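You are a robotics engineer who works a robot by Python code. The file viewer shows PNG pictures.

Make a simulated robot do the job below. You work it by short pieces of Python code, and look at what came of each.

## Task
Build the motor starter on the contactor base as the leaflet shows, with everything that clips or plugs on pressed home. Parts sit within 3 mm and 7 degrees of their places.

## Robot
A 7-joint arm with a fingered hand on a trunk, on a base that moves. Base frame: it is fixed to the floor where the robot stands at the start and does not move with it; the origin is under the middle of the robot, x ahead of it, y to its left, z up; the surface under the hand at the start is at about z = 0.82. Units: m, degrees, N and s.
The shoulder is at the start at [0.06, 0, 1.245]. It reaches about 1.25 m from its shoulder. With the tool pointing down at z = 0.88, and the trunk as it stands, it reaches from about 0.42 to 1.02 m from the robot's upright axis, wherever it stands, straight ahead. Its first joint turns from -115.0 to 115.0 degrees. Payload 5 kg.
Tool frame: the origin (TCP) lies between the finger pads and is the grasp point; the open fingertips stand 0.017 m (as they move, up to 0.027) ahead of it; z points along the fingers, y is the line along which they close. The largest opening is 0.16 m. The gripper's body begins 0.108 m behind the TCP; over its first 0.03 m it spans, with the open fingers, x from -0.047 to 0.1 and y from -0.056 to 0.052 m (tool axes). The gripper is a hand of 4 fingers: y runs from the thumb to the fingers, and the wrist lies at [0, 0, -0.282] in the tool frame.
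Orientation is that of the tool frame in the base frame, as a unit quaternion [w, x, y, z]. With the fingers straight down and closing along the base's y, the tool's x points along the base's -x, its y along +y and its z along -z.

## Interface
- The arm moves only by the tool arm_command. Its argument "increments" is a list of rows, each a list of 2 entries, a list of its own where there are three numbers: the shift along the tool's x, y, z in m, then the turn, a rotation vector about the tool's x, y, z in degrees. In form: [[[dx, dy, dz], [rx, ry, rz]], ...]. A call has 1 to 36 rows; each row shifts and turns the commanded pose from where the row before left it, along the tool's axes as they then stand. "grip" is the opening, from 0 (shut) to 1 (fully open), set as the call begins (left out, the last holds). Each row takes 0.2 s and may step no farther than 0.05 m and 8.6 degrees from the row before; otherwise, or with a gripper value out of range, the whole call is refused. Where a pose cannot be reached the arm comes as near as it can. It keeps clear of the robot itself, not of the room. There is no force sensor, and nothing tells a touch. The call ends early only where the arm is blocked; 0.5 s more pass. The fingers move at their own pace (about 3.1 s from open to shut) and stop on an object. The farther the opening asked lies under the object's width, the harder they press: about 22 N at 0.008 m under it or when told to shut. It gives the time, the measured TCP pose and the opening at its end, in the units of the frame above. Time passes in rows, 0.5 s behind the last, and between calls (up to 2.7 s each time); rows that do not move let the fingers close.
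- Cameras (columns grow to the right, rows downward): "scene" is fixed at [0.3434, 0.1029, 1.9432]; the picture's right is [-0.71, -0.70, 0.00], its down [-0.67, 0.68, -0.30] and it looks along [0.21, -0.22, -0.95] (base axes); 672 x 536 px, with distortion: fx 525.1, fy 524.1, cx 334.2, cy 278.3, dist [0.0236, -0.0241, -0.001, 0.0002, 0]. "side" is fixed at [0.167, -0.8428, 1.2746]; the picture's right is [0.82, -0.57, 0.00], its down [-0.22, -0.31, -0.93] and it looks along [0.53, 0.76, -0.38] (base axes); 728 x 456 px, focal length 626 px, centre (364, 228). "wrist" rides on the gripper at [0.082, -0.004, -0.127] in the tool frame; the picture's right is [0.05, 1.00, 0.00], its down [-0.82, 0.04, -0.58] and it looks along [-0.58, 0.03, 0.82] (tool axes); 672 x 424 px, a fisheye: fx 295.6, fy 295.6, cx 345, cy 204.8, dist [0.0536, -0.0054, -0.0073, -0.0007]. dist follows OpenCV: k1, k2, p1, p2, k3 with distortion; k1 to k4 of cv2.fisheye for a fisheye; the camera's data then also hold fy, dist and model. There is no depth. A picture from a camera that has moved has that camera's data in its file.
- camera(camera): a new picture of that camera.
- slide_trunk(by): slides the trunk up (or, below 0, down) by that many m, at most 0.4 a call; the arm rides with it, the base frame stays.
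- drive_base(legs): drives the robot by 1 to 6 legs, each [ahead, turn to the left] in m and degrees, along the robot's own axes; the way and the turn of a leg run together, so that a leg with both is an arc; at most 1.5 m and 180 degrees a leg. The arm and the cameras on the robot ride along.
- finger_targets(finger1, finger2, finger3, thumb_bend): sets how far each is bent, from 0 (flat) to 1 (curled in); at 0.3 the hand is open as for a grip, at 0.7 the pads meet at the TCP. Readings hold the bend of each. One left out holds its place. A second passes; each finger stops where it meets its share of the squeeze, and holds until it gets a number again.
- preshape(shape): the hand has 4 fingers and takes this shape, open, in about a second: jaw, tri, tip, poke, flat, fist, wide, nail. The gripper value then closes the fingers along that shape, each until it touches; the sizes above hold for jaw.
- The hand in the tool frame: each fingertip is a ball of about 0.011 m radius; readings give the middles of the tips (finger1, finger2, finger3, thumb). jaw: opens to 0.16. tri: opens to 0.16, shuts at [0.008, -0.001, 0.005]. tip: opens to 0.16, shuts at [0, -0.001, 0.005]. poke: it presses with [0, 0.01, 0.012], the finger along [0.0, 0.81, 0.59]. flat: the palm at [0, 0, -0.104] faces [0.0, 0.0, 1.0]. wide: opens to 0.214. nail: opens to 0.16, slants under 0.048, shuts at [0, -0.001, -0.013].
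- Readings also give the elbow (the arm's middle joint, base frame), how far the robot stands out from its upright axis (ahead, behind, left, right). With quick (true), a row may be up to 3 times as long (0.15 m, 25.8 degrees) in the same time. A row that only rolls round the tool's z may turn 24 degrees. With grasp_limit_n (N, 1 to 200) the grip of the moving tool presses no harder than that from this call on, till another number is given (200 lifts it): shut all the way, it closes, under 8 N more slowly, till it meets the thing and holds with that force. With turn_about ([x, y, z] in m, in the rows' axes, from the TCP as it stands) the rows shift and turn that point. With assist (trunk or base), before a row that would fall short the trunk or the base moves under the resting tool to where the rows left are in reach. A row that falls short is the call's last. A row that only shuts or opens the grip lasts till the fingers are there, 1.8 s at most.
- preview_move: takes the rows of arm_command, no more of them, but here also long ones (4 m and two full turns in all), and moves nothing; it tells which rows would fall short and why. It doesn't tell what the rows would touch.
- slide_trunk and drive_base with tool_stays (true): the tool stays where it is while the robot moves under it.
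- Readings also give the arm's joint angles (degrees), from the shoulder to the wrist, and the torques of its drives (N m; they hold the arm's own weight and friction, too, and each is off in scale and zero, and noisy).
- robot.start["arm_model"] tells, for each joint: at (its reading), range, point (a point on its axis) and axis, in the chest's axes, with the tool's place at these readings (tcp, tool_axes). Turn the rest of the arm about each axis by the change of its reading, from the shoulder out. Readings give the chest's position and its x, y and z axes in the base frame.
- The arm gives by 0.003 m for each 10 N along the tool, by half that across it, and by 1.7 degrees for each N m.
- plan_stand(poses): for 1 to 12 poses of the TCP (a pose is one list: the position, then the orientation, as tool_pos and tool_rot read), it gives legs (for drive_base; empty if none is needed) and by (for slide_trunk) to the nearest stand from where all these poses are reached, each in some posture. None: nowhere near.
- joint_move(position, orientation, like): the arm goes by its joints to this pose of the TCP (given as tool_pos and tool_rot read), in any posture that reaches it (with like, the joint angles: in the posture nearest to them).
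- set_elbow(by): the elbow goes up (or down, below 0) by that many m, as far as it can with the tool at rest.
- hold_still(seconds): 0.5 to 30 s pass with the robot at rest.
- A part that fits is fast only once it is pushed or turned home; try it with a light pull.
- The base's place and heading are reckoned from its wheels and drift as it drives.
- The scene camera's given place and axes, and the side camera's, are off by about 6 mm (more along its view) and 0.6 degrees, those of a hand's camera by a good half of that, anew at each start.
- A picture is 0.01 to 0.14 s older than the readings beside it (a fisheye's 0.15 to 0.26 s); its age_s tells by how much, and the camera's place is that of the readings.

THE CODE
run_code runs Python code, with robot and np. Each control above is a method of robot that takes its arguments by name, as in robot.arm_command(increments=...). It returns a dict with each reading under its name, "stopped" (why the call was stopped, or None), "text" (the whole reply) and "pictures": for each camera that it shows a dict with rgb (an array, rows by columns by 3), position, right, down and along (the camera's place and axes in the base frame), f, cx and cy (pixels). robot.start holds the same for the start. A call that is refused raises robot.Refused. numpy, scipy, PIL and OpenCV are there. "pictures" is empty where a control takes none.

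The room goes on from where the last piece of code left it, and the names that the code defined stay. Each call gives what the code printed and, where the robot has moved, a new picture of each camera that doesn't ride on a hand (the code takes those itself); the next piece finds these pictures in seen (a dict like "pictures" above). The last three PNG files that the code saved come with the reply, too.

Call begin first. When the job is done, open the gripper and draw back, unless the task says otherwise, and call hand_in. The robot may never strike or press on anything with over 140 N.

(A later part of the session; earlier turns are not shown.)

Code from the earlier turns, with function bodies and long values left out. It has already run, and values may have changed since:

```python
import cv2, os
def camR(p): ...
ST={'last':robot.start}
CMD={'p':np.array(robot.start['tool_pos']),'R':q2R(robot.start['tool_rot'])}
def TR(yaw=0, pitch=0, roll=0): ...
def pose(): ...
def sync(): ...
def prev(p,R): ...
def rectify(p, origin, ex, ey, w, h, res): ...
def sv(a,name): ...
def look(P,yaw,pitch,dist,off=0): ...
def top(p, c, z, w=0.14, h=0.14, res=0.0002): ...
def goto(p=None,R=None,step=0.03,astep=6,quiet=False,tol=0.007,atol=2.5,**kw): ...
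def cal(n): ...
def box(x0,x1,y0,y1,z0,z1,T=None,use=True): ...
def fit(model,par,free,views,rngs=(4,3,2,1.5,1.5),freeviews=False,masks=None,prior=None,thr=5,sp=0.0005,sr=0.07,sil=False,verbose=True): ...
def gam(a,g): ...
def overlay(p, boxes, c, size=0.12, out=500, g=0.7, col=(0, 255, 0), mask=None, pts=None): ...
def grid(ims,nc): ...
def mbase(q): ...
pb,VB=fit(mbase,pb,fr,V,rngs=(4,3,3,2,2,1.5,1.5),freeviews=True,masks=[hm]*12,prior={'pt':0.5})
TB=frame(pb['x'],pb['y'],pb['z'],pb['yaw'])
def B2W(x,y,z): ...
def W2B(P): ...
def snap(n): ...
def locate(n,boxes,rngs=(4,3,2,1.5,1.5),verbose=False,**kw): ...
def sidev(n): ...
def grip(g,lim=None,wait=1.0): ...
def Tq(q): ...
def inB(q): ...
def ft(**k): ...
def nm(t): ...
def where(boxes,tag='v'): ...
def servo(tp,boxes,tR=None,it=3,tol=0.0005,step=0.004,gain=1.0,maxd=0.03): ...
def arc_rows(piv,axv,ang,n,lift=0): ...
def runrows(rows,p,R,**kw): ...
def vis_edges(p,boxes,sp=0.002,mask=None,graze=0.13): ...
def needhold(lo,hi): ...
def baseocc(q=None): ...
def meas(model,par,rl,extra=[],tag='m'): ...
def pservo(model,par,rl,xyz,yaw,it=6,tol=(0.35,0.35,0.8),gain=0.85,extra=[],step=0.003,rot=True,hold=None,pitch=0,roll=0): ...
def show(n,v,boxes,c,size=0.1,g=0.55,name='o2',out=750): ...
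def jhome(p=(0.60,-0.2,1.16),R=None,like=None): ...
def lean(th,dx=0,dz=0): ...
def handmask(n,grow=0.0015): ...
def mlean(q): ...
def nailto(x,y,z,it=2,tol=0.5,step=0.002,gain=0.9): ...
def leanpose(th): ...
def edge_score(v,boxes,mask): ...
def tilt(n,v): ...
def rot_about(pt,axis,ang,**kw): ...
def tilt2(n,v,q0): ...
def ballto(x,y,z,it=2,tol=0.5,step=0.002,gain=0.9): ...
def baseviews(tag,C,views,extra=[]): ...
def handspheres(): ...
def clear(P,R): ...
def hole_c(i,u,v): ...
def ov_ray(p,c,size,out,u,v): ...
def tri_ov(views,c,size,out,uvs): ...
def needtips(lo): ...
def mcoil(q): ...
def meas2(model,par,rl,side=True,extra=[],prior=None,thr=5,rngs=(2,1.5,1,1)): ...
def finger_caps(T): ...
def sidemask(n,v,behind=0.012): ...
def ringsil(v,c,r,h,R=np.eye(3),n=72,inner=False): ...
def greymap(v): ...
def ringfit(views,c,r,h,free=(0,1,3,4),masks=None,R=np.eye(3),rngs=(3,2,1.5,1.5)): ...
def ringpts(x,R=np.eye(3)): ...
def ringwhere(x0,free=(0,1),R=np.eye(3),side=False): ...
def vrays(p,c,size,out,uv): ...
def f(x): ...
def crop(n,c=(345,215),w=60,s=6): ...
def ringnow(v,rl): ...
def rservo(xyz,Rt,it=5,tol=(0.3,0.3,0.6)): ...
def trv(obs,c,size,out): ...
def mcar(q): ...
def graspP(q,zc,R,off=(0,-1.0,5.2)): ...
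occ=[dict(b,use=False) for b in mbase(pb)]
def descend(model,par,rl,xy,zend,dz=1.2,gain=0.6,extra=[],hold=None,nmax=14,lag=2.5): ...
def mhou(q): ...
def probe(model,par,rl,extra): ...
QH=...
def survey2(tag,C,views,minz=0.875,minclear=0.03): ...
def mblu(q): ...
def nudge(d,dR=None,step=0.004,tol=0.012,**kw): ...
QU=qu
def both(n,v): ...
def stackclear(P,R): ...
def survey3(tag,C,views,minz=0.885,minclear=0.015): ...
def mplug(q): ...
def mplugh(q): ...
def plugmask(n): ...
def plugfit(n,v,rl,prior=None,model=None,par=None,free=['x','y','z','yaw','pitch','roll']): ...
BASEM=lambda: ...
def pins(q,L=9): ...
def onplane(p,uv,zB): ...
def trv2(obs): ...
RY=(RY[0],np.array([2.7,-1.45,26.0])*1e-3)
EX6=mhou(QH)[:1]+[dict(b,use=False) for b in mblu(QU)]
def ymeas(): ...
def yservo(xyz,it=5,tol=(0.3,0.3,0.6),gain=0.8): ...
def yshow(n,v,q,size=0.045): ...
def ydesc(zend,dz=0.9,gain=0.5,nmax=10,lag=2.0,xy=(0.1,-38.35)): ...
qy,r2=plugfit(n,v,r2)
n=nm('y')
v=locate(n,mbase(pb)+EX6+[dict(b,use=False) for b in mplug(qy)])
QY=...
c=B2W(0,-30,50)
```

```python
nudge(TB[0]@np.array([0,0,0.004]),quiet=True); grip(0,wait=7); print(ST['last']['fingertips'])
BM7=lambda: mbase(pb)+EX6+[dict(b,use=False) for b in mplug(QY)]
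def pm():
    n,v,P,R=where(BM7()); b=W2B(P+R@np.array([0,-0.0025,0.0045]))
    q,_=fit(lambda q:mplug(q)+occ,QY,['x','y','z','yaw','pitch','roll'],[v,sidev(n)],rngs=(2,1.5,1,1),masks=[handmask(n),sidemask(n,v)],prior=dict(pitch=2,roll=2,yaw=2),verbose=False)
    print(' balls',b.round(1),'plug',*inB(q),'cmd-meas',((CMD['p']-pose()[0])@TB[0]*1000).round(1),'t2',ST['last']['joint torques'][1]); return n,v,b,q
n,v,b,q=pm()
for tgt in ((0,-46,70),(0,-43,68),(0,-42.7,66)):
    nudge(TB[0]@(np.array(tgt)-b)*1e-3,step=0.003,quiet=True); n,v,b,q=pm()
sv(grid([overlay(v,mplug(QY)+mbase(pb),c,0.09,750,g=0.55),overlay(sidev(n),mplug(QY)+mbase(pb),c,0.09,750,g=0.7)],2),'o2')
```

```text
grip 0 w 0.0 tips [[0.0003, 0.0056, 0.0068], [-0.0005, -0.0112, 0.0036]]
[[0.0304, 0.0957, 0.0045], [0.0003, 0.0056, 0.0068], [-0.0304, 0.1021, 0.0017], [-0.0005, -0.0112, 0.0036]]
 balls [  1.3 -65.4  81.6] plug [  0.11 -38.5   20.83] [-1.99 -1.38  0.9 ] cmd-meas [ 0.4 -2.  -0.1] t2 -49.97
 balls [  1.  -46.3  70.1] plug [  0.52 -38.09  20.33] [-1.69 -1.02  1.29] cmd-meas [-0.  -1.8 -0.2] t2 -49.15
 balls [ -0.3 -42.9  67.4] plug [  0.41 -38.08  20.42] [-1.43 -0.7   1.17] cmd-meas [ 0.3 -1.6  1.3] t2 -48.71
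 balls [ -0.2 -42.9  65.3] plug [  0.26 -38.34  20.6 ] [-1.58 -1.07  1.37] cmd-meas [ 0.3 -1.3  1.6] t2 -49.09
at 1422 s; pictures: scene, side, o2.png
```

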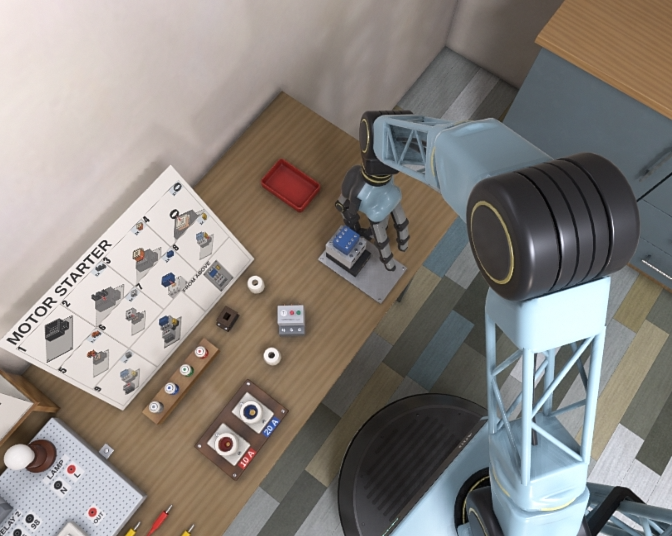

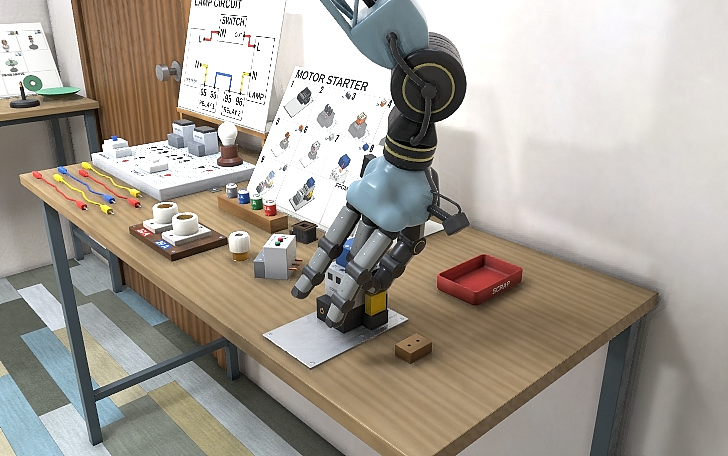

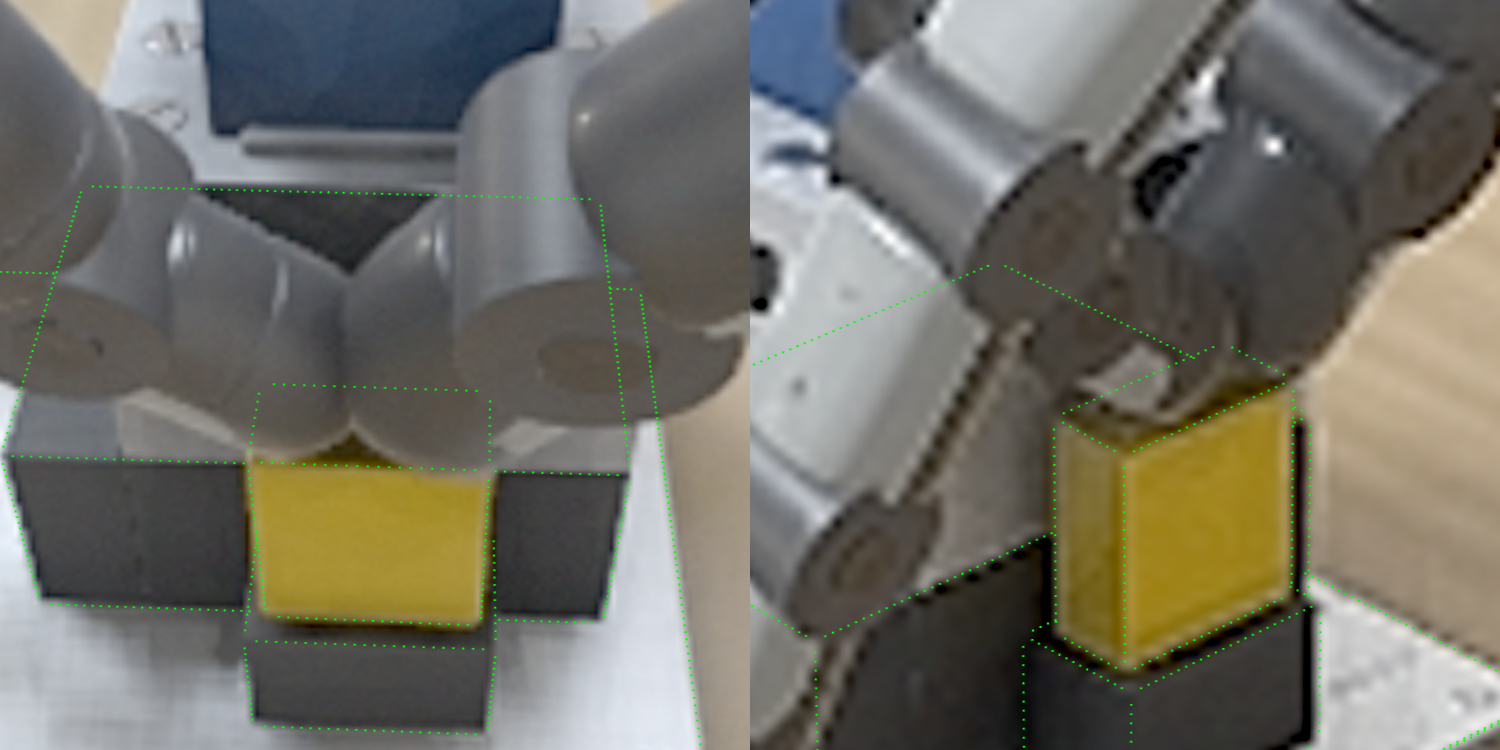

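```python
for i in range(7):
    nudge([0,0,-0.002],step=0.001,quiet=True,tol=0.016); n,v,b,q=pm()
    if ST['last']['joint torques'][1]>-36 or abs(inB(q)[1]).max()>4 or b[2]<60: break
print(ST['last']['fingertips'])
sv(grid([overlay(v,mplug(QY)+mbase(pb),c,0.09,750,g=0.55),overlay(sidev(n),mplug(QY)+mbase(pb),c,0.09,750,g=0.7)],2),'o2')
```

```text
balls [ -0.2 -43.1  64.3] plug [  0.28 -38.36  20.59] [-1.9  -1.2   1.64] cmd-meas [ 0.2 -0.9  0.7] t2 -48.5
 balls [ -0.2 -43.   64.1] plug [  0.31 -38.3   20.59] [-1.91 -1.25  1.78] cmd-meas [ 0.1 -1.  -1. ] t2 -44.98
 balls [  0.3 -43.   63.9] plug [  0.5  -38.04  20.39] [-1.82 -0.95  1.45] cmd-meas [-0.8 -0.7 -4.1] t2 -40.99
 balls [  0.3 -43.1  63.8] plug [  0.51 -38.08  20.47] [-1.6  -1.26  1.31] cmd-meas [-0.8 -0.7 -6. ] t2 -38.72
 balls [  0.5 -43.1  63.7] plug [  0.63 -38.04  20.42] [-1.66 -1.58  1.44] cmd-meas [-0.9 -0.7 -7.9] t2 -34.92
[[0.0304, 0.0957, 0.0045], [0.0003, 0.0056, 0.0068], [-0.0304, 0.1021, 0.0017], [-0.001, -0.0095, 0.003]]
at 1428 s; pictures: scene, side, o2.png
```

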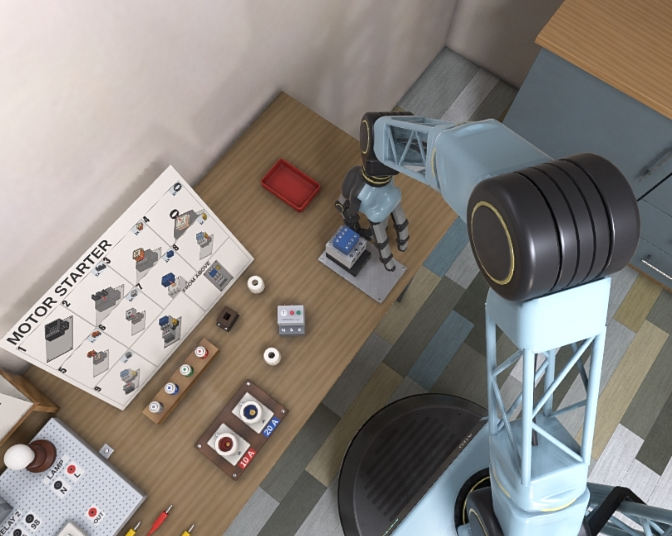

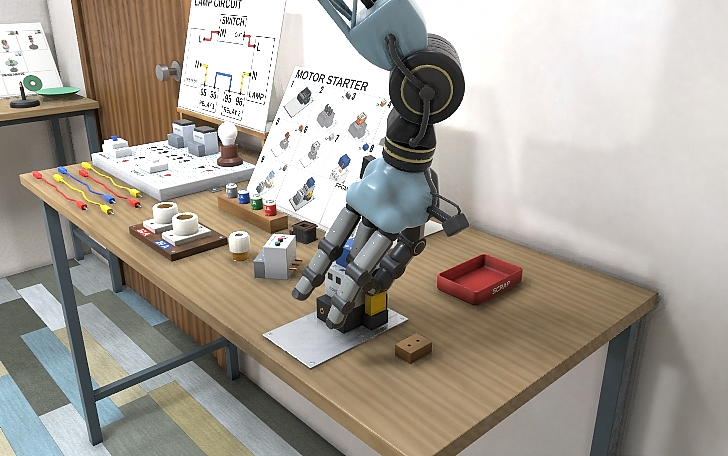

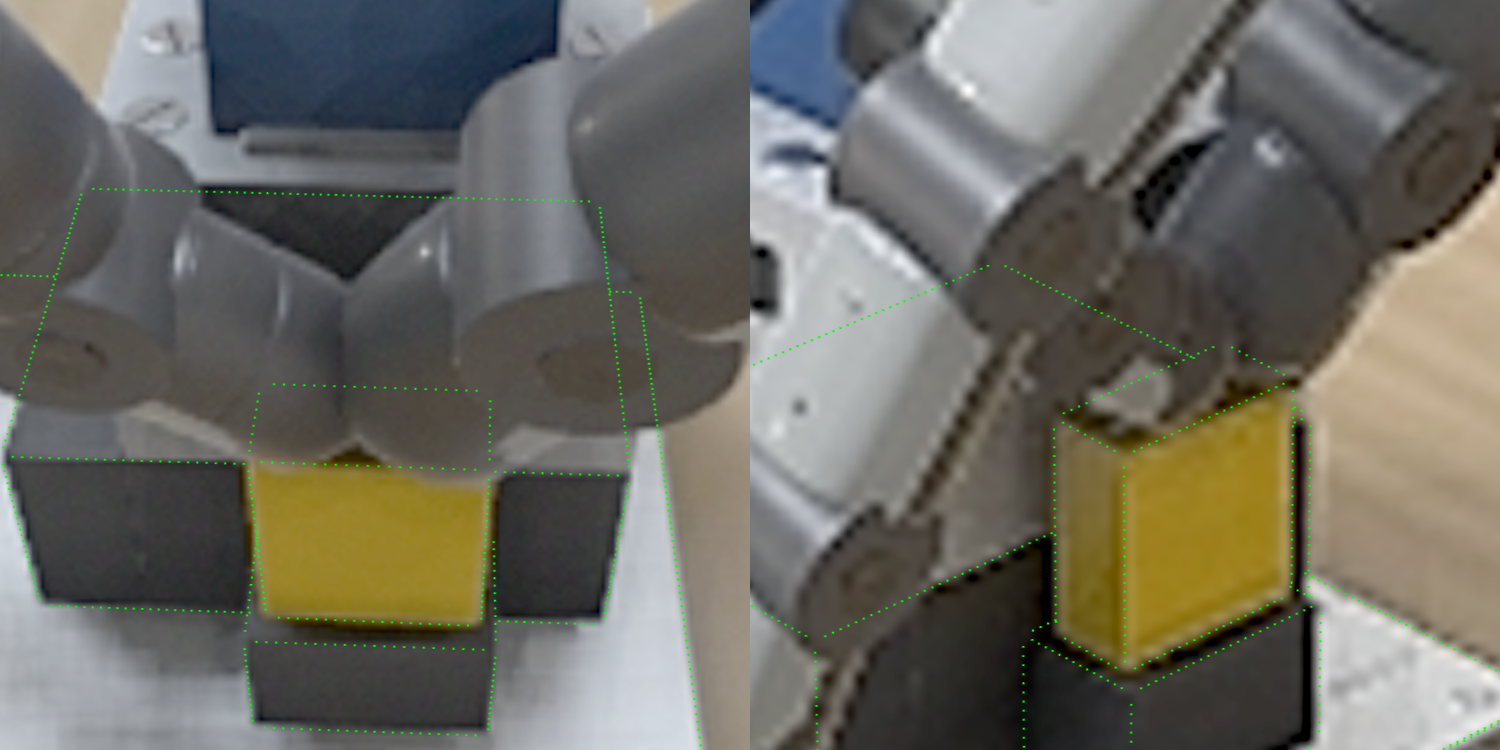

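```python
nudge([0,0,0.012],step=0.002,quiet=True,tol=0.016); nudge(TB[0]@np.array([0,-0.05,0.03]),step=0.006,quiet=True)
r=robot.preshape(shape='jaw'); ST['last']=r; grip(0.9,wait=0.5)
P,R=look(B2W(0,-25,60),97.57,38,0.20); print(P,stackclear(P,R),min((P+R@c)[2]-r for c,r in handspheres()),clear(P,R)); prev(P,R)
```

```text
grip 0.9 w 0.143 tips [[0.0002, 0.0816, 0.0056], [-0.0004, -0.0848, 0.0048]]
[ 0.6159 -0.2707  0.8924] 0.02 0.8542525238196415 (np.float64(0.195), np.float64(0.287))
every row is in reach
fingertips at the last pose, as now bent (base frame): [[0.537, -0.299, 0.867], [0.533, -0.275, 0.886], [0.53, -0.251, 0.903], [0.698, -0.256, 0.888]]
at 1435 s; pictures: scene, side
```

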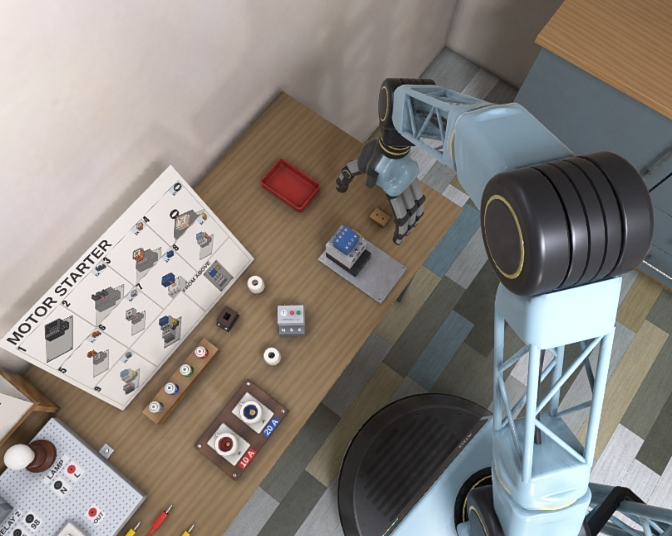

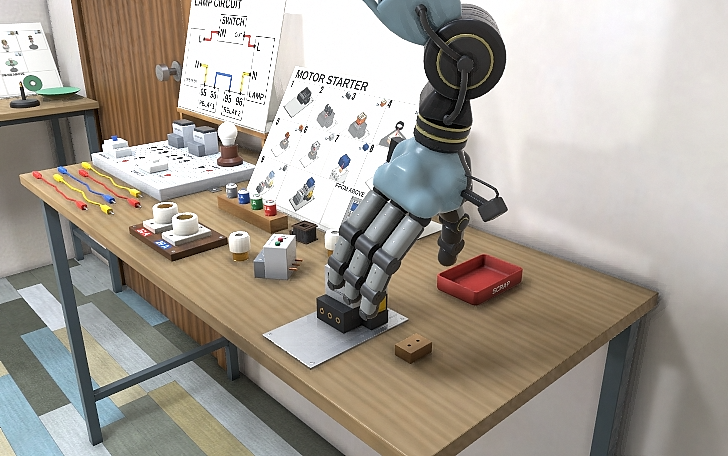

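```python
goto(P+[0,-0.01,0.01],R,step=0.01,astep=4,quiet=True,tol=0.012); n=nm('g'); v=snap(n); v=locate(n,BM7())
c=B2W(0,-28,58)
sv(grid([overlay(v,[],c,0.125,900,g=0.6),overlay(v,mbase(pb)+mhou(QH)[:1]+mblu(QU)+mplug(QY),c,0.125,900,g=0.6)],2),'o2'); print(ST['last']['joint angles'])
```

```text
[44.0, 46.0, 8.6, 91.5, 21.5, 71.8, 124.1]
at 1437 s; pictures: scene, side, o2.png
```

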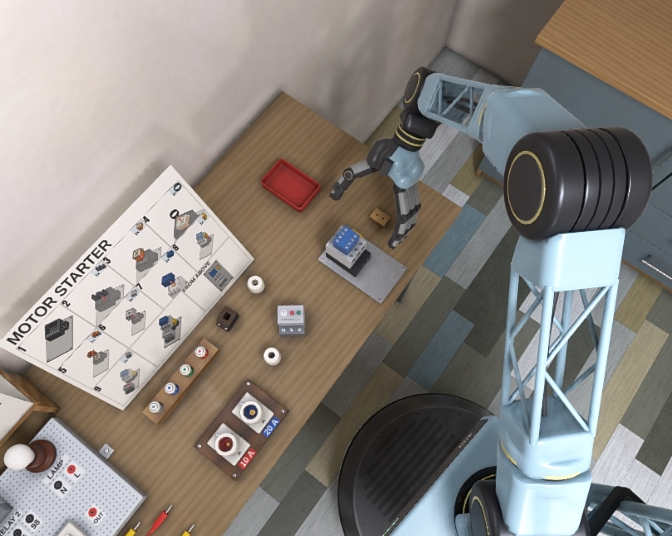

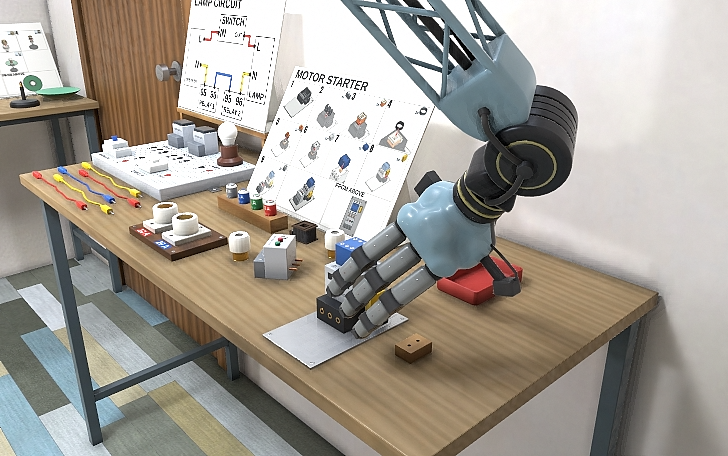

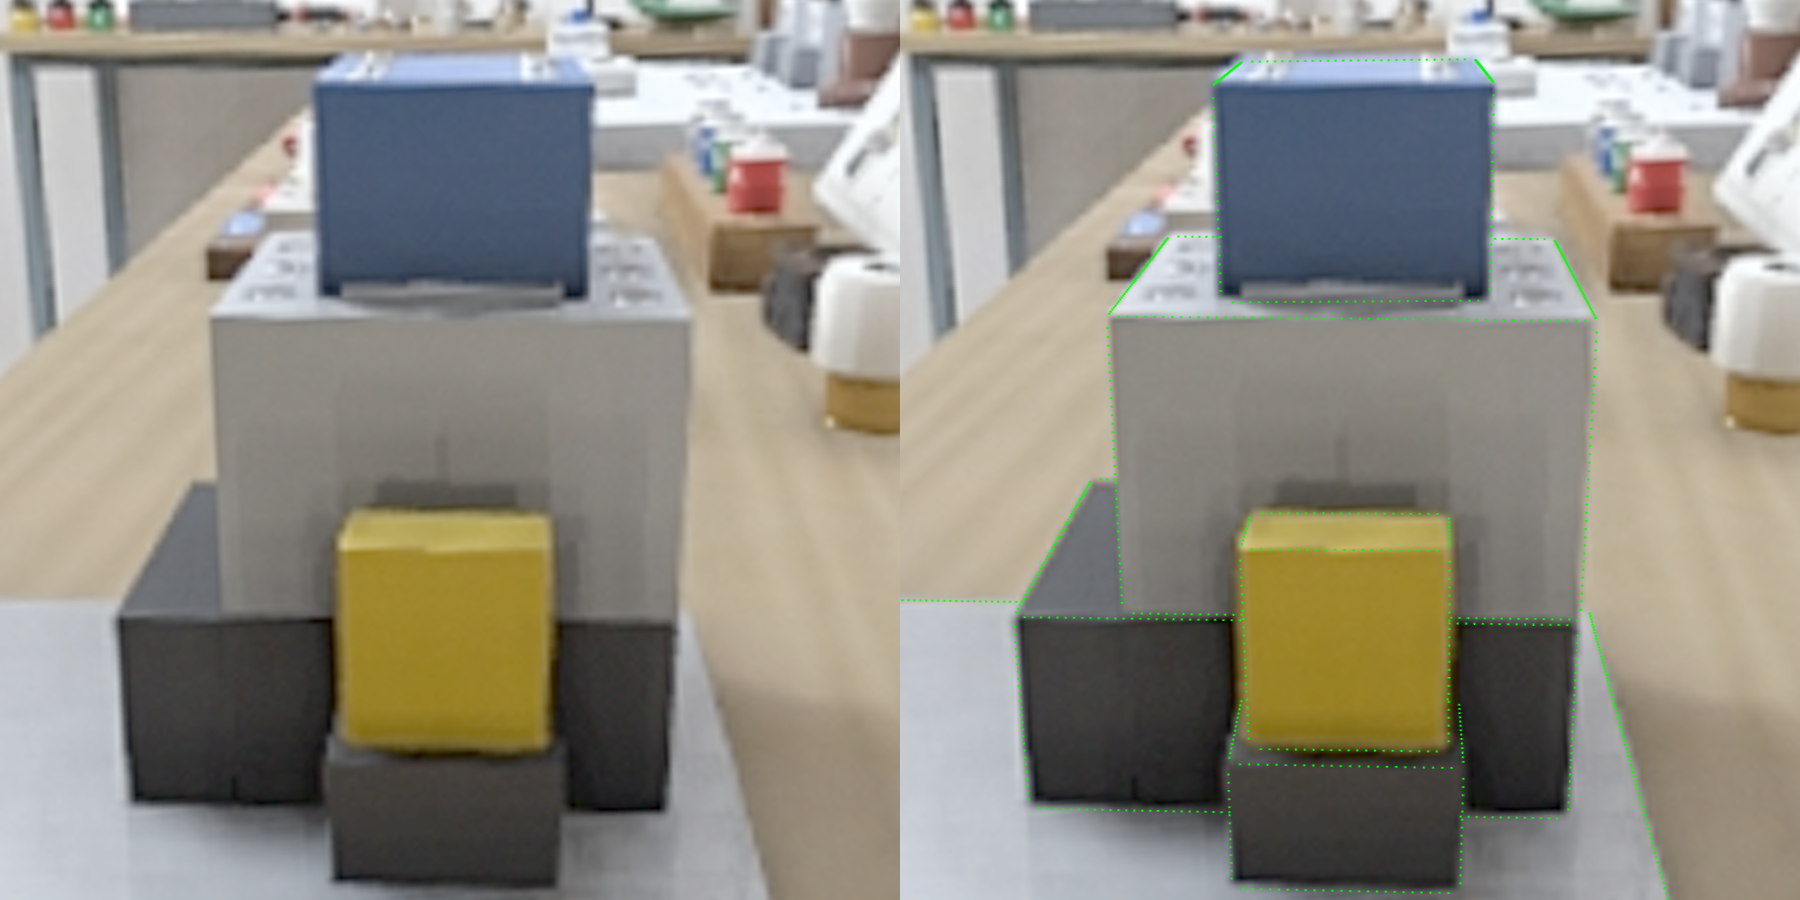

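```python
goto([0.61,-0.32,0.97],TR(97.57,15),step=0.015,astep=4,quiet=True,tol=0.012)
goto([0.60,-0.31,1.03],TR(-240,0),quiet=True,tol=0.012)
for yw in (-180,-120,-60,0):
    goto(None,TR(yw,0),astep=8,quiet=True,tol=0.012)
print(ST['last']['joint angles'],pose()[0]-CMD['p']); sync(); CMD['R']=TR(0,0) if False else CMD['R']
goto([0.50,-0.21,1.0],TR(7.57,10),quiet=True)
FN=survey3('f',B2W(-49,0,18),[(7.57,25,0.19),(25,15,0.19),(-10,15,0.19)],minz=0.85)
FV=[locate(k,BM7()) for k in FN]
ims=[]
for v in FV+[sidev(FN[0])]:
    im=rectify(v,B2W(-48.9,0,16),-TB[0][:,1],[0,0,-1],0.07001,0.04001,0.0001); ims.append(gam(im,0.5).copy())
    for k in range(-30,31,10): ims[-1][:15,350+k*10]=(0,255,0)
    for k in range(0,33,4): ims[-1][200-(k-16)*10,:15]=(0,255,0)
sv(grid(ims,2),'o2'); print(ST['last']['joint angles'])
```

```text
[71.4, 33.1, 55.7, 105.5, -31.7, 58.5, -92.6] [ 0.0004  0.0022 -0.0008]
7.57 25 0.25 [ 0.4679 -0.2195  0.886 ] (np.float64(0.252), np.float64(0.481)) 0.061 0.052
25 15 0.22 [ 0.505  -0.2308  0.8816] (np.float64(0.24), np.float64(0.449)) 0.047 0.047
-10 15 0.22 [ 0.499  -0.197   0.8816] (np.float64(0.196), np.float64(0.423)) 0.039 0.039
[52.4, 22.3, 28.6, 139.7, -47.3, 8.7, -60.7]
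at 1455 s; pictures: scene, side, o2.png
```

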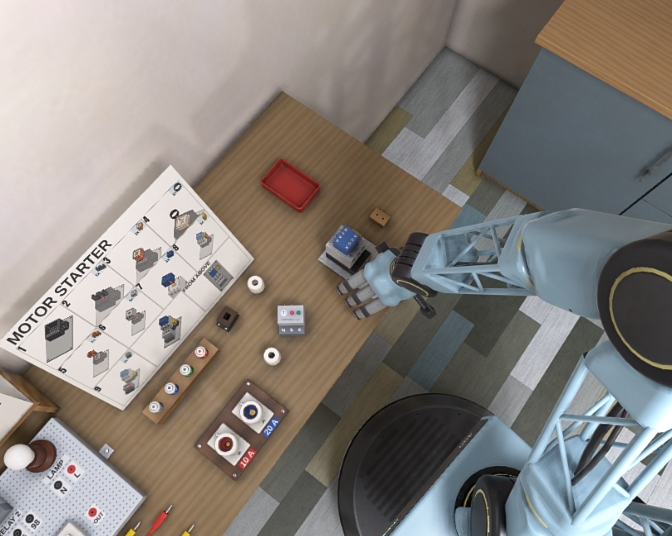

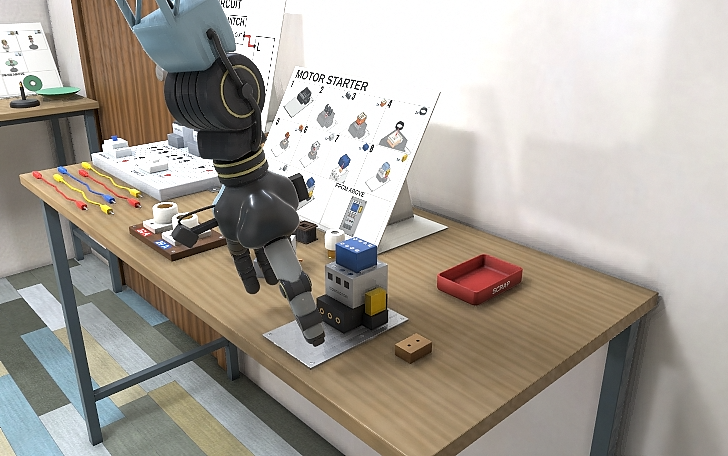

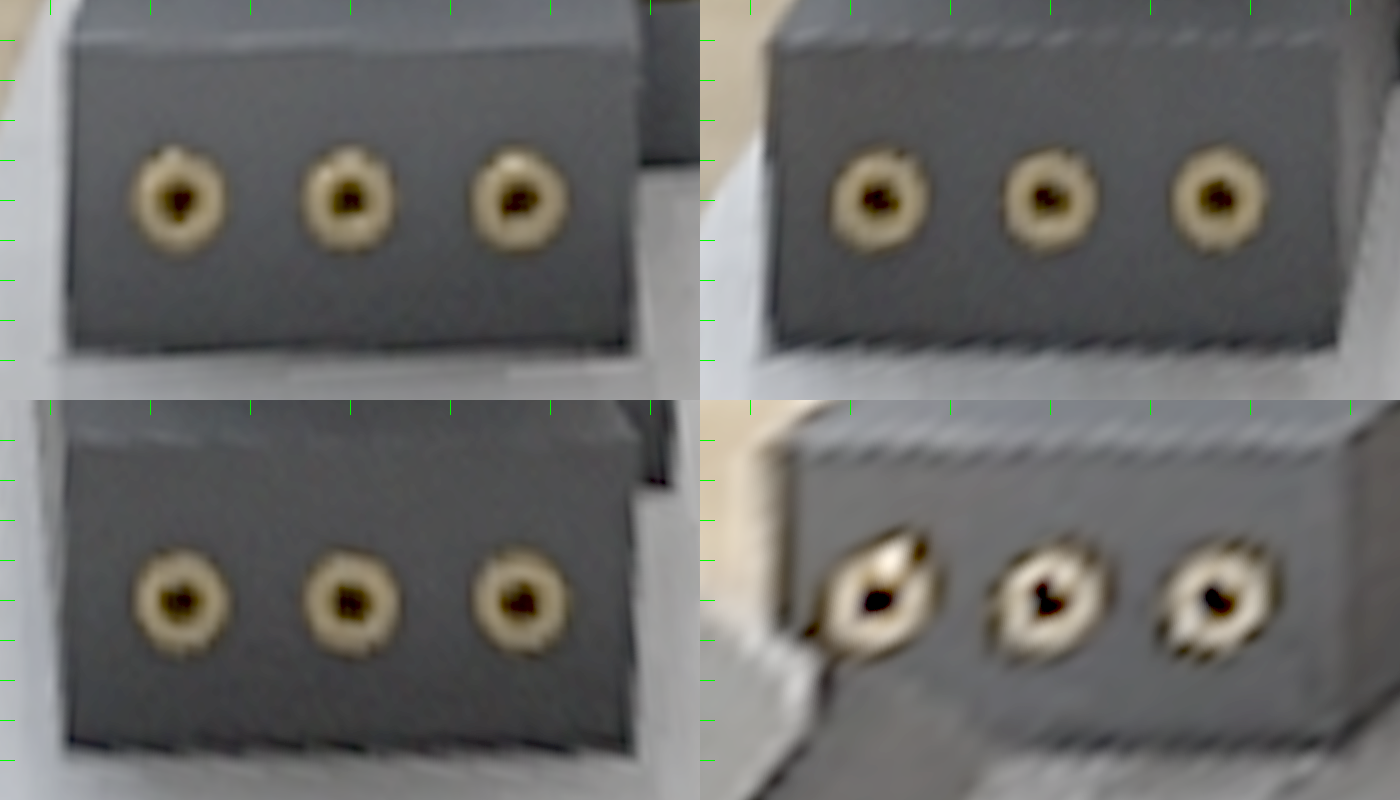

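```python
goto([0.52,-0.19,0.97],TR(0,0),step=0.02,astep=4,quiet=True); print(ST['last']['joint angles'])
C=np.array([0.585,-0.02,0.85])
goto([0.54,-0.08,1.0],TR(0,0),quiet=True)
RN=survey3('r',C,[(0,0,0.2),(-45,8,0.2),(-90,10,0.2),(40,5,0.2),(75,12,0.2),(20,-18,0.21)],minz=0.90)
RV=[cal(k) for k in RN]
sv(grid([overlay(v,[],C,0.13,500) for v in RV],3),'o2'); print(ST['last']['joint angles'])
```

```text
[66.6, 22.7, 51.5, 126.0, -26.9, 42.4, -86.8]
0 0 0.245 [ 0.5256 -0.0233  0.9229] (np.float64(0.179), np.float64(0.364)) 0.056 0.033
-45 8 0.265 [0.5238 0.0357 0.9285] (np.float64(0.141), np.float64(0.338)) 0.158 0.056
-90 10 0.27 [0.5809 0.0689 0.9291] (np.float64(0.083), np.float64(0.275)) 0.189 0.158
40 5 0.255 [ 0.5322 -0.0691  0.9251] (np.float64(0.184), np.float64(0.376)) 0.021 0.021
75 12 0.275 [ 0.5644 -0.1132  0.9293] (np.float64(0.14), np.float64(0.323)) 0.018 0.014
20 -18 0.24 [ 0.5556 -0.0341  0.933 ] (np.float64(0.167), np.float64(0.26)) 0.041 0.016
[39.0, 36.5, 49.1, 116.1, -34.7, 62.9, -79.0]
at 1472 s; pictures: scene, side, o2.png
```

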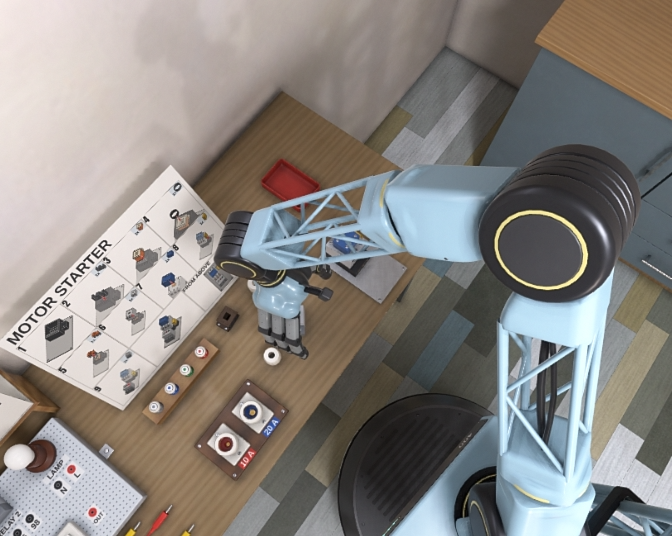

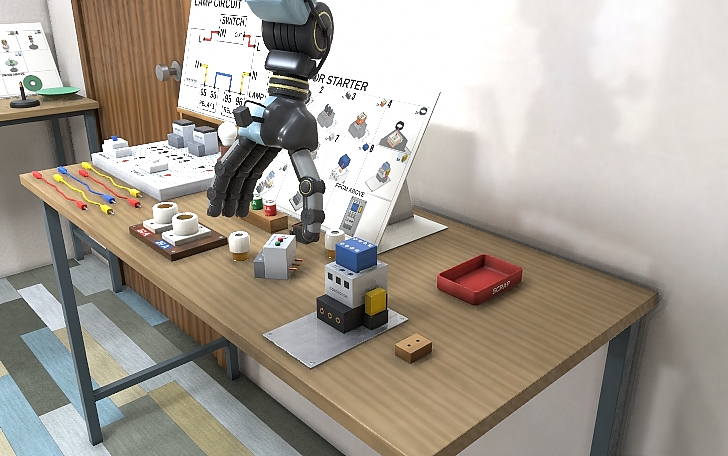

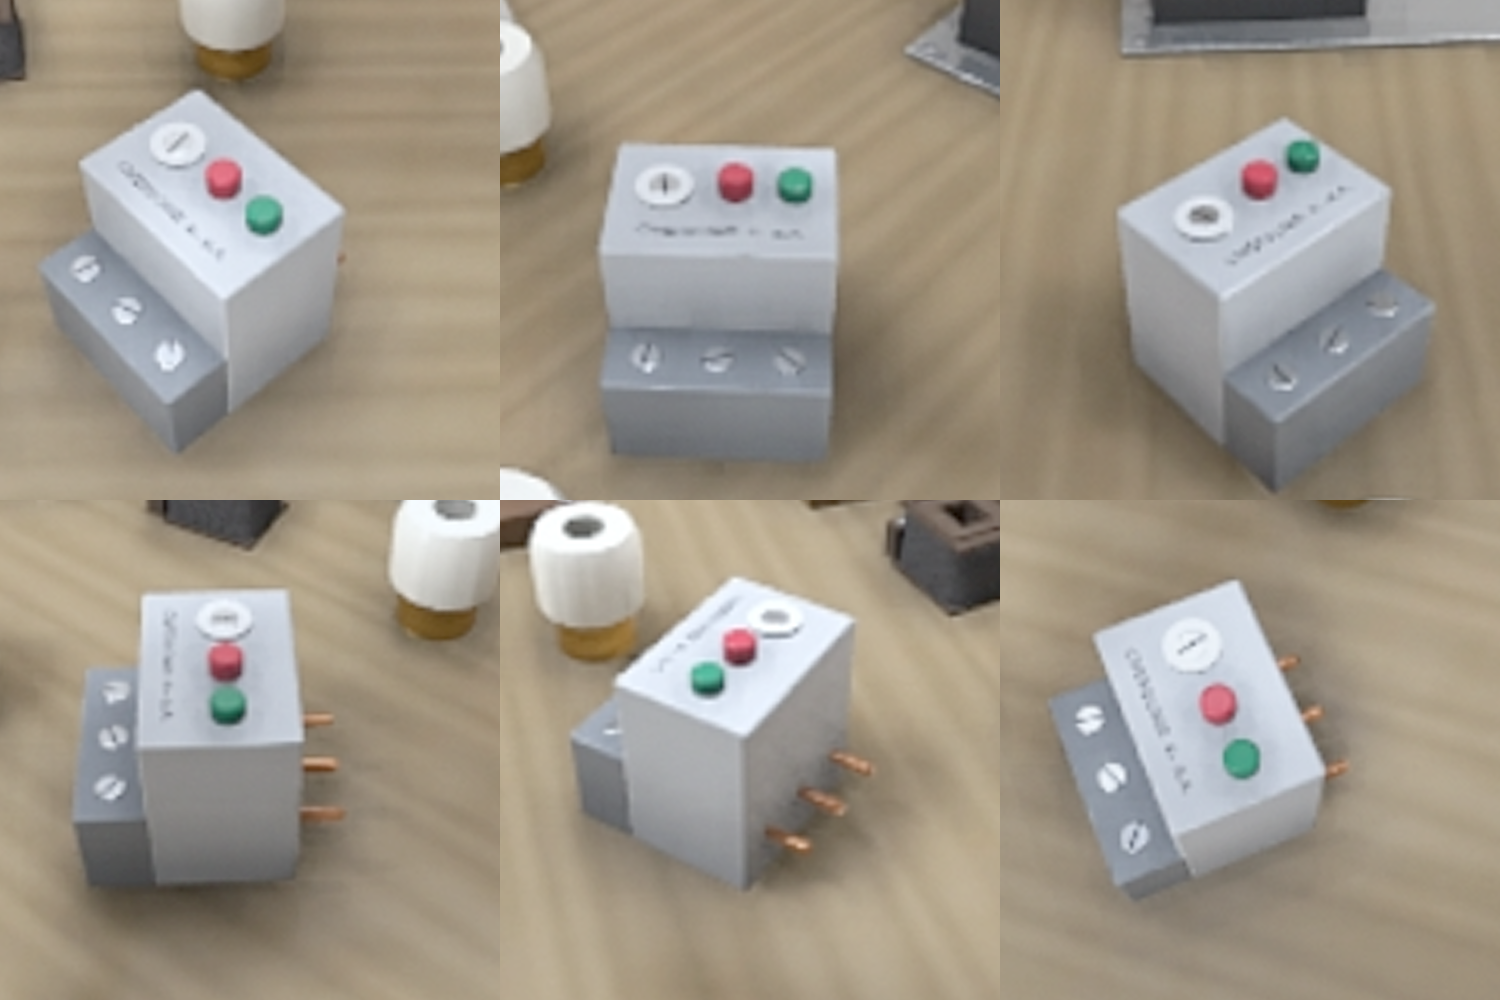

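```python
X={}
for nme,o in dict(fl=[(0,(199,90)),(1,(122,144)),(2,(119,214)),(3,(287,90))],fr=[(0,(345,211)),(1,(335,150)),(2,(287,117)),(3,(303,241))],nr=[(0,(226,299)),(1,(338,255)),(2,(392,190)),(3,(137,246))],nl=[(0,(80,163)),(1,(99,251)),(2,(222,296)),(3,(143,95))],
   snr=[(0,(173,402)),(1,(333,393)),(2,(437,306)),(3,(74,321))],bot=[(0,(177,454)),(1,(328,460)),(3,(89,385))],
   p1=[(3,(333,220)),(4,(372,270)),(5,(299,160))],p2=[(3,(338,265)),(4,(343,308)),(5,(322,212))],p3=[(3,(345,314)),(4,(309,347)),(5,(348,268))]).items():
    X[nme]=trv([(RV[i],uv) for i,uv in o],C,0.13,500)*1e3; print(nme,X[nme].round(1))
def mrel(q):
    T=q.get('T') or Tq(q)
    return [box(-q['a'],0,-q['b'],q['b'],0,q['h'],T),box(-q['a']-q['s'],-q['a'],-q['b'],q['b'],0,q['sh'],T)]
m=(X['fl']+X['fr'])/2; d=X['fl']-X['fr']+X['nl']-X['nr']
pl=dict(x=m[0],y=m[1],z=820.7,yaw=np.degrees(np.arctan2(-d[0],d[1])),pitch=0,roll=0,a=np.linalg.norm(X['fl']-X['nl']),b=np.linalg.norm(d)/4,h=m[2]-820.7,s=18,sh=X['snr'][2]-820.7)
RM=[handmask(k) for k in RN]
pl,RV2=fit(mrel,pl,['x','y','yaw','a','b','h','s','sh'],RV,freeviews=True,masks=RM,sp=0.001,sr=0.1)
T=Tq(pl)
for o in ([(3,(333,220)),(4,(372,270)),(5,(299,160))],[(3,(338,265)),(4,(343,308)),(5,(322,212))],[(3,(345,314)),(4,(309,347)),(5,(348,268))]):
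    A=np.zeros((3,3));b=np.zeros(3)
    for i,uv in o:
        dd=vrays(RV[i],C,0.13,500,[uv])[0]; dd=camR(RV2[i])@camR(RV[i]).T@dd; M=np.eye(3)-np.outer(dd,dd); A+=M; b+=M@RV2[i]['position']
    print('pin tip',((np.linalg.solve(A,b)-T[1])@T[0]*1000).round(2))
RC=T[1]+T[0]@np.array([-0.02,0,0.028])
sv(grid([overlay(v,mrel(pl),RC,0.11,500,g=0.8) for v in RV2],3),'o2')
```

```text
fl [615.4  -4.4 875.8]
fr [577.8 -42.3 876.5]
nr [551.5 -16.5 876.6]
nl [588.5  21.5 876.3]
snr [538.7  -4.3 850. ]
bot [538.9  -4.4 821.7]
p1 [619.2 -20.4 835.5]
p2 [607.4 -32.2 835.1]
p3 [594.6 -44.9 836.6]
n 1380 med|r| 0.2 x=597.33(0.45) y=-23.19(0.42) yaw=-44.28(0.08) a=37.56(0.09) b=26.86(0.06) h=54.96(0.17) s=18.15(0.07) sh=28.81(0.19)
pin tip [13.54 16.35 15.38]
pin tip [13.34 -0.27 15.  ]
pin tip [ 13.11 -18.26  16.49]
at 1472 s; pictures: o2.png
```

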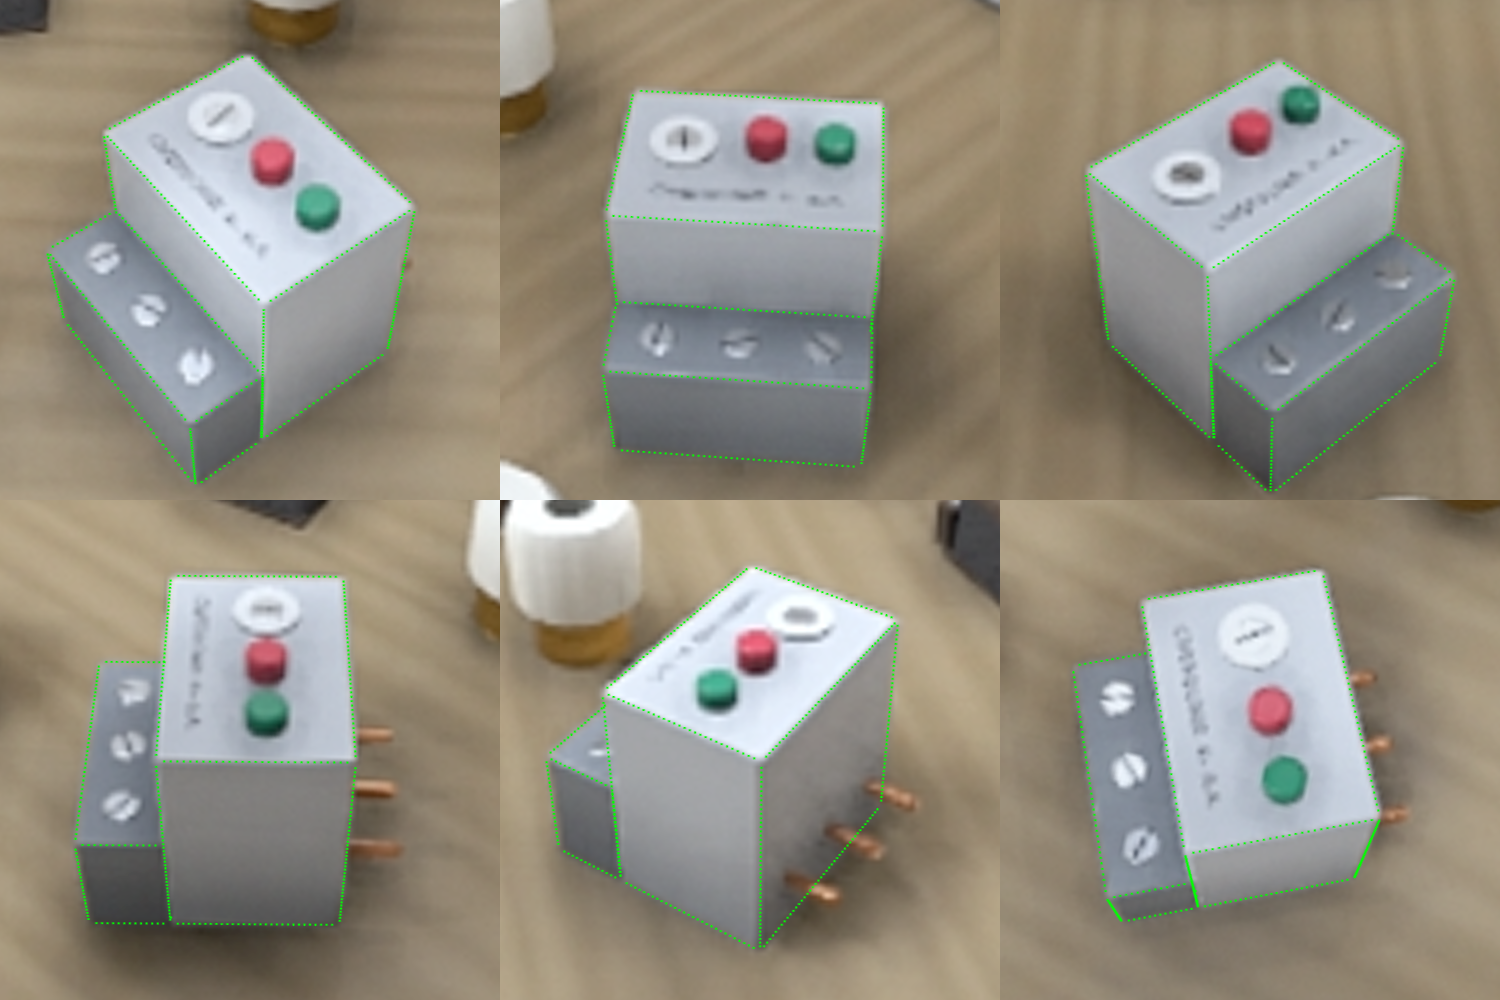

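```python
Rr_=TR(pl['yaw'],0,1.8); Tl=Tq(pl)
bp=Tl[1]+Tl[0]@np.array([-24,0,36])*1e-3; tp=bp-Rr_@np.array([0,-1.2,5.2])*1e-3
sp=np.array([[sx,y,z] for sx in(-0.03,0.03) for y,z in((0.094,0.004),(0.11,-0.003),(0.125,-0.015))]+[[0,0.047,0.006],[0,-0.049,0.004]])@Rr_.T+tp; print(sp)
ims=[]
for v,z in ((RV2[5],0.848),(RV2[0],0.848)):
    im=gam(top(v,[0.62,0.02],z,0.24,0.24,0.0003),0.8).copy()
    for p in sp: cv2.circle(im,(int(400-(p[1]-0.02)/0.0003),int(400-(p[0]-0.62)/0.0003)),38,(0,255,0),1,cv2.LINE_AA)
    ims.append(im)
sv(grid(ims,2),'o2')
```

```text
[[ 0.668   0.0407  0.8609]
 [ 0.679   0.052   0.8684]
 [ 0.6892  0.0625  0.8809]
 [ 0.6251  0.0826  0.8609]
 [ 0.6361  0.0939  0.8684]
 [ 0.6463  0.1044  0.8809]
 [ 0.6138  0.0281  0.8574]
 [ 0.5468 -0.0407  0.8564]]
at 1472 s; pictures: o2.png
```

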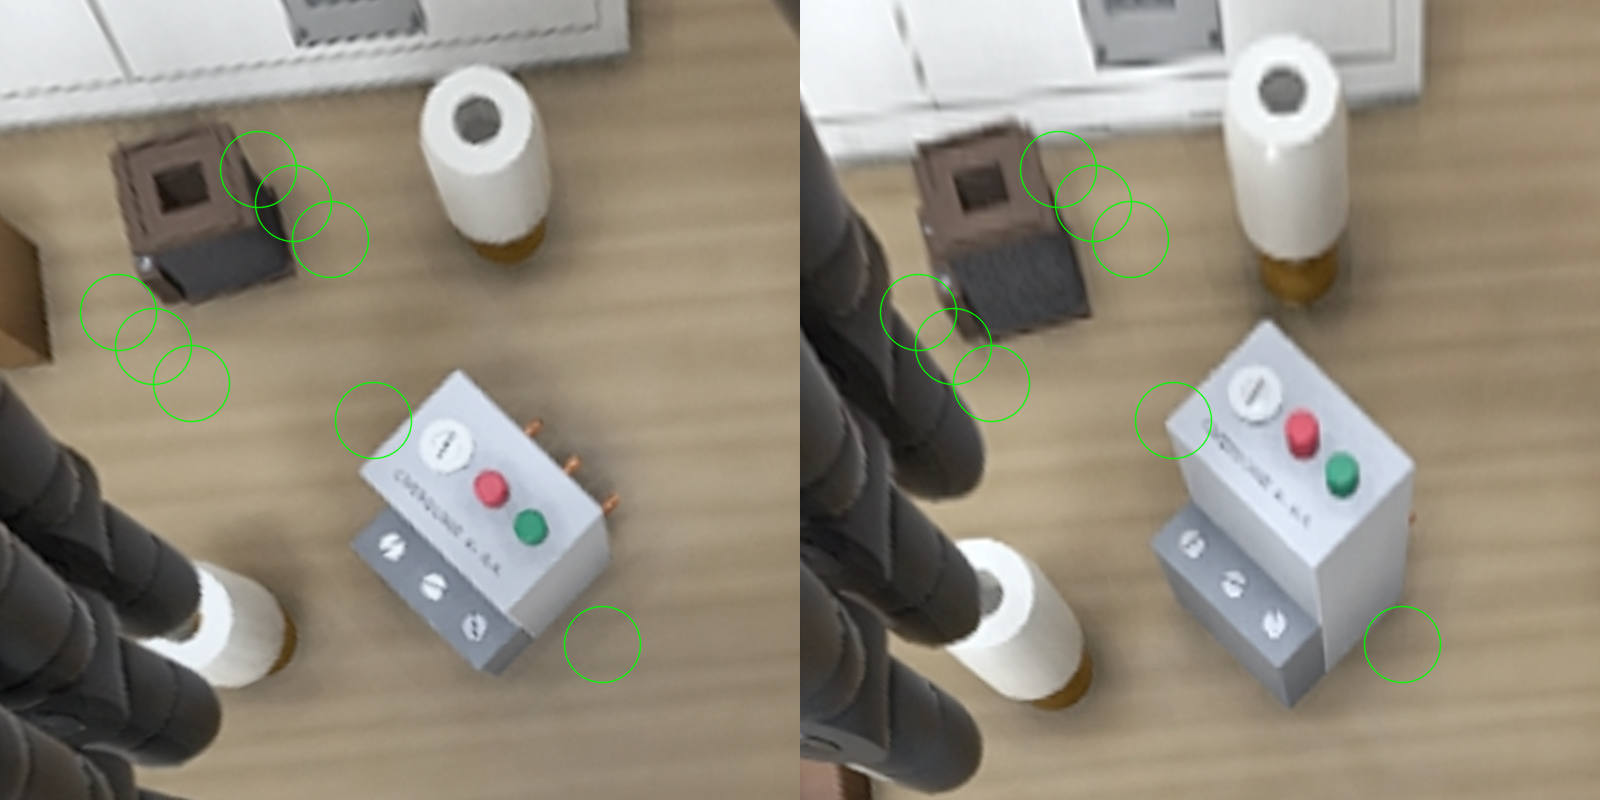

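```python
goto([0.57,-0.02,0.98],TR(-20,0),quiet=True)
r=robot.preshape(shape='tip'); ST['last']=r; grip(0.44,wait=0.5)
bp=Tl[1]+Tl[0]@np.array([-24,0,38])*1e-3; tp=bp-Rr_@np.array([0,-1.2,5.2])*1e-3
print(clear(tp,Rr_),stackclear(tp,Rr_))
goto(tp+[0,0,0.07],Rr_,quiet=True); goto(tp+[0,0,0.05],Rr_)
n,v,P,R=servo(tp+[0,0,0.04],mrel(pl),Rr_,it=2,tol=0.0008)
tips=np.array(ST['last']['fingertips']); print(((tips@R.T+P-Tl[1])@Tl[0]*1000).round(1),ST['last']['joint angles'])
show(n,v,mrel(pl),RC+[0,0,0.01],0.15,g=0.8)
```

```text
grip 0.44 w 0.0702 tips [[0.0001, 0.0454, 0.0059], [0.0001, -0.048, 0.0037]]
(np.float64(0.047), np.float64(0.254)) 0.093
 t 1480.6 pos [ 0.5778 -0.0061  0.911 ] err mm [-3.1 -0.4 -2.9] rot err [-0.47 -0.07  0.22] w 0.0702 stop None
 at [ 0.578  -0.005   0.9109] ypr [-44.04   0.33   1.51] d [ 2.84 -0.7  -6.96] vs reading [ 0.1  0.5 -0.3]
 at [ 0.5819 -0.0059  0.9047] ypr [-44.55  -0.23   1.99] d [-0.98  0.25 -0.75] vs reading [ 0.1  0.4 -0.5]
 at [ 0.5804 -0.0059  0.9032] ypr [-44.57  -0.21   2.  ] d [0.44 0.24 0.76] vs reading [0.5 1.  0.1]
[[-53.2 123.1 100.3]
 [-24.6  45.8  78.1]
 [  7.  125.1 101.6]
 [-24.5 -47.3  77.1]] [31.9, 27.5, 35.7, 125.2, -26.3, 33.4, -22.6]
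at 1483 s; pictures: scene, side, o2.png
```

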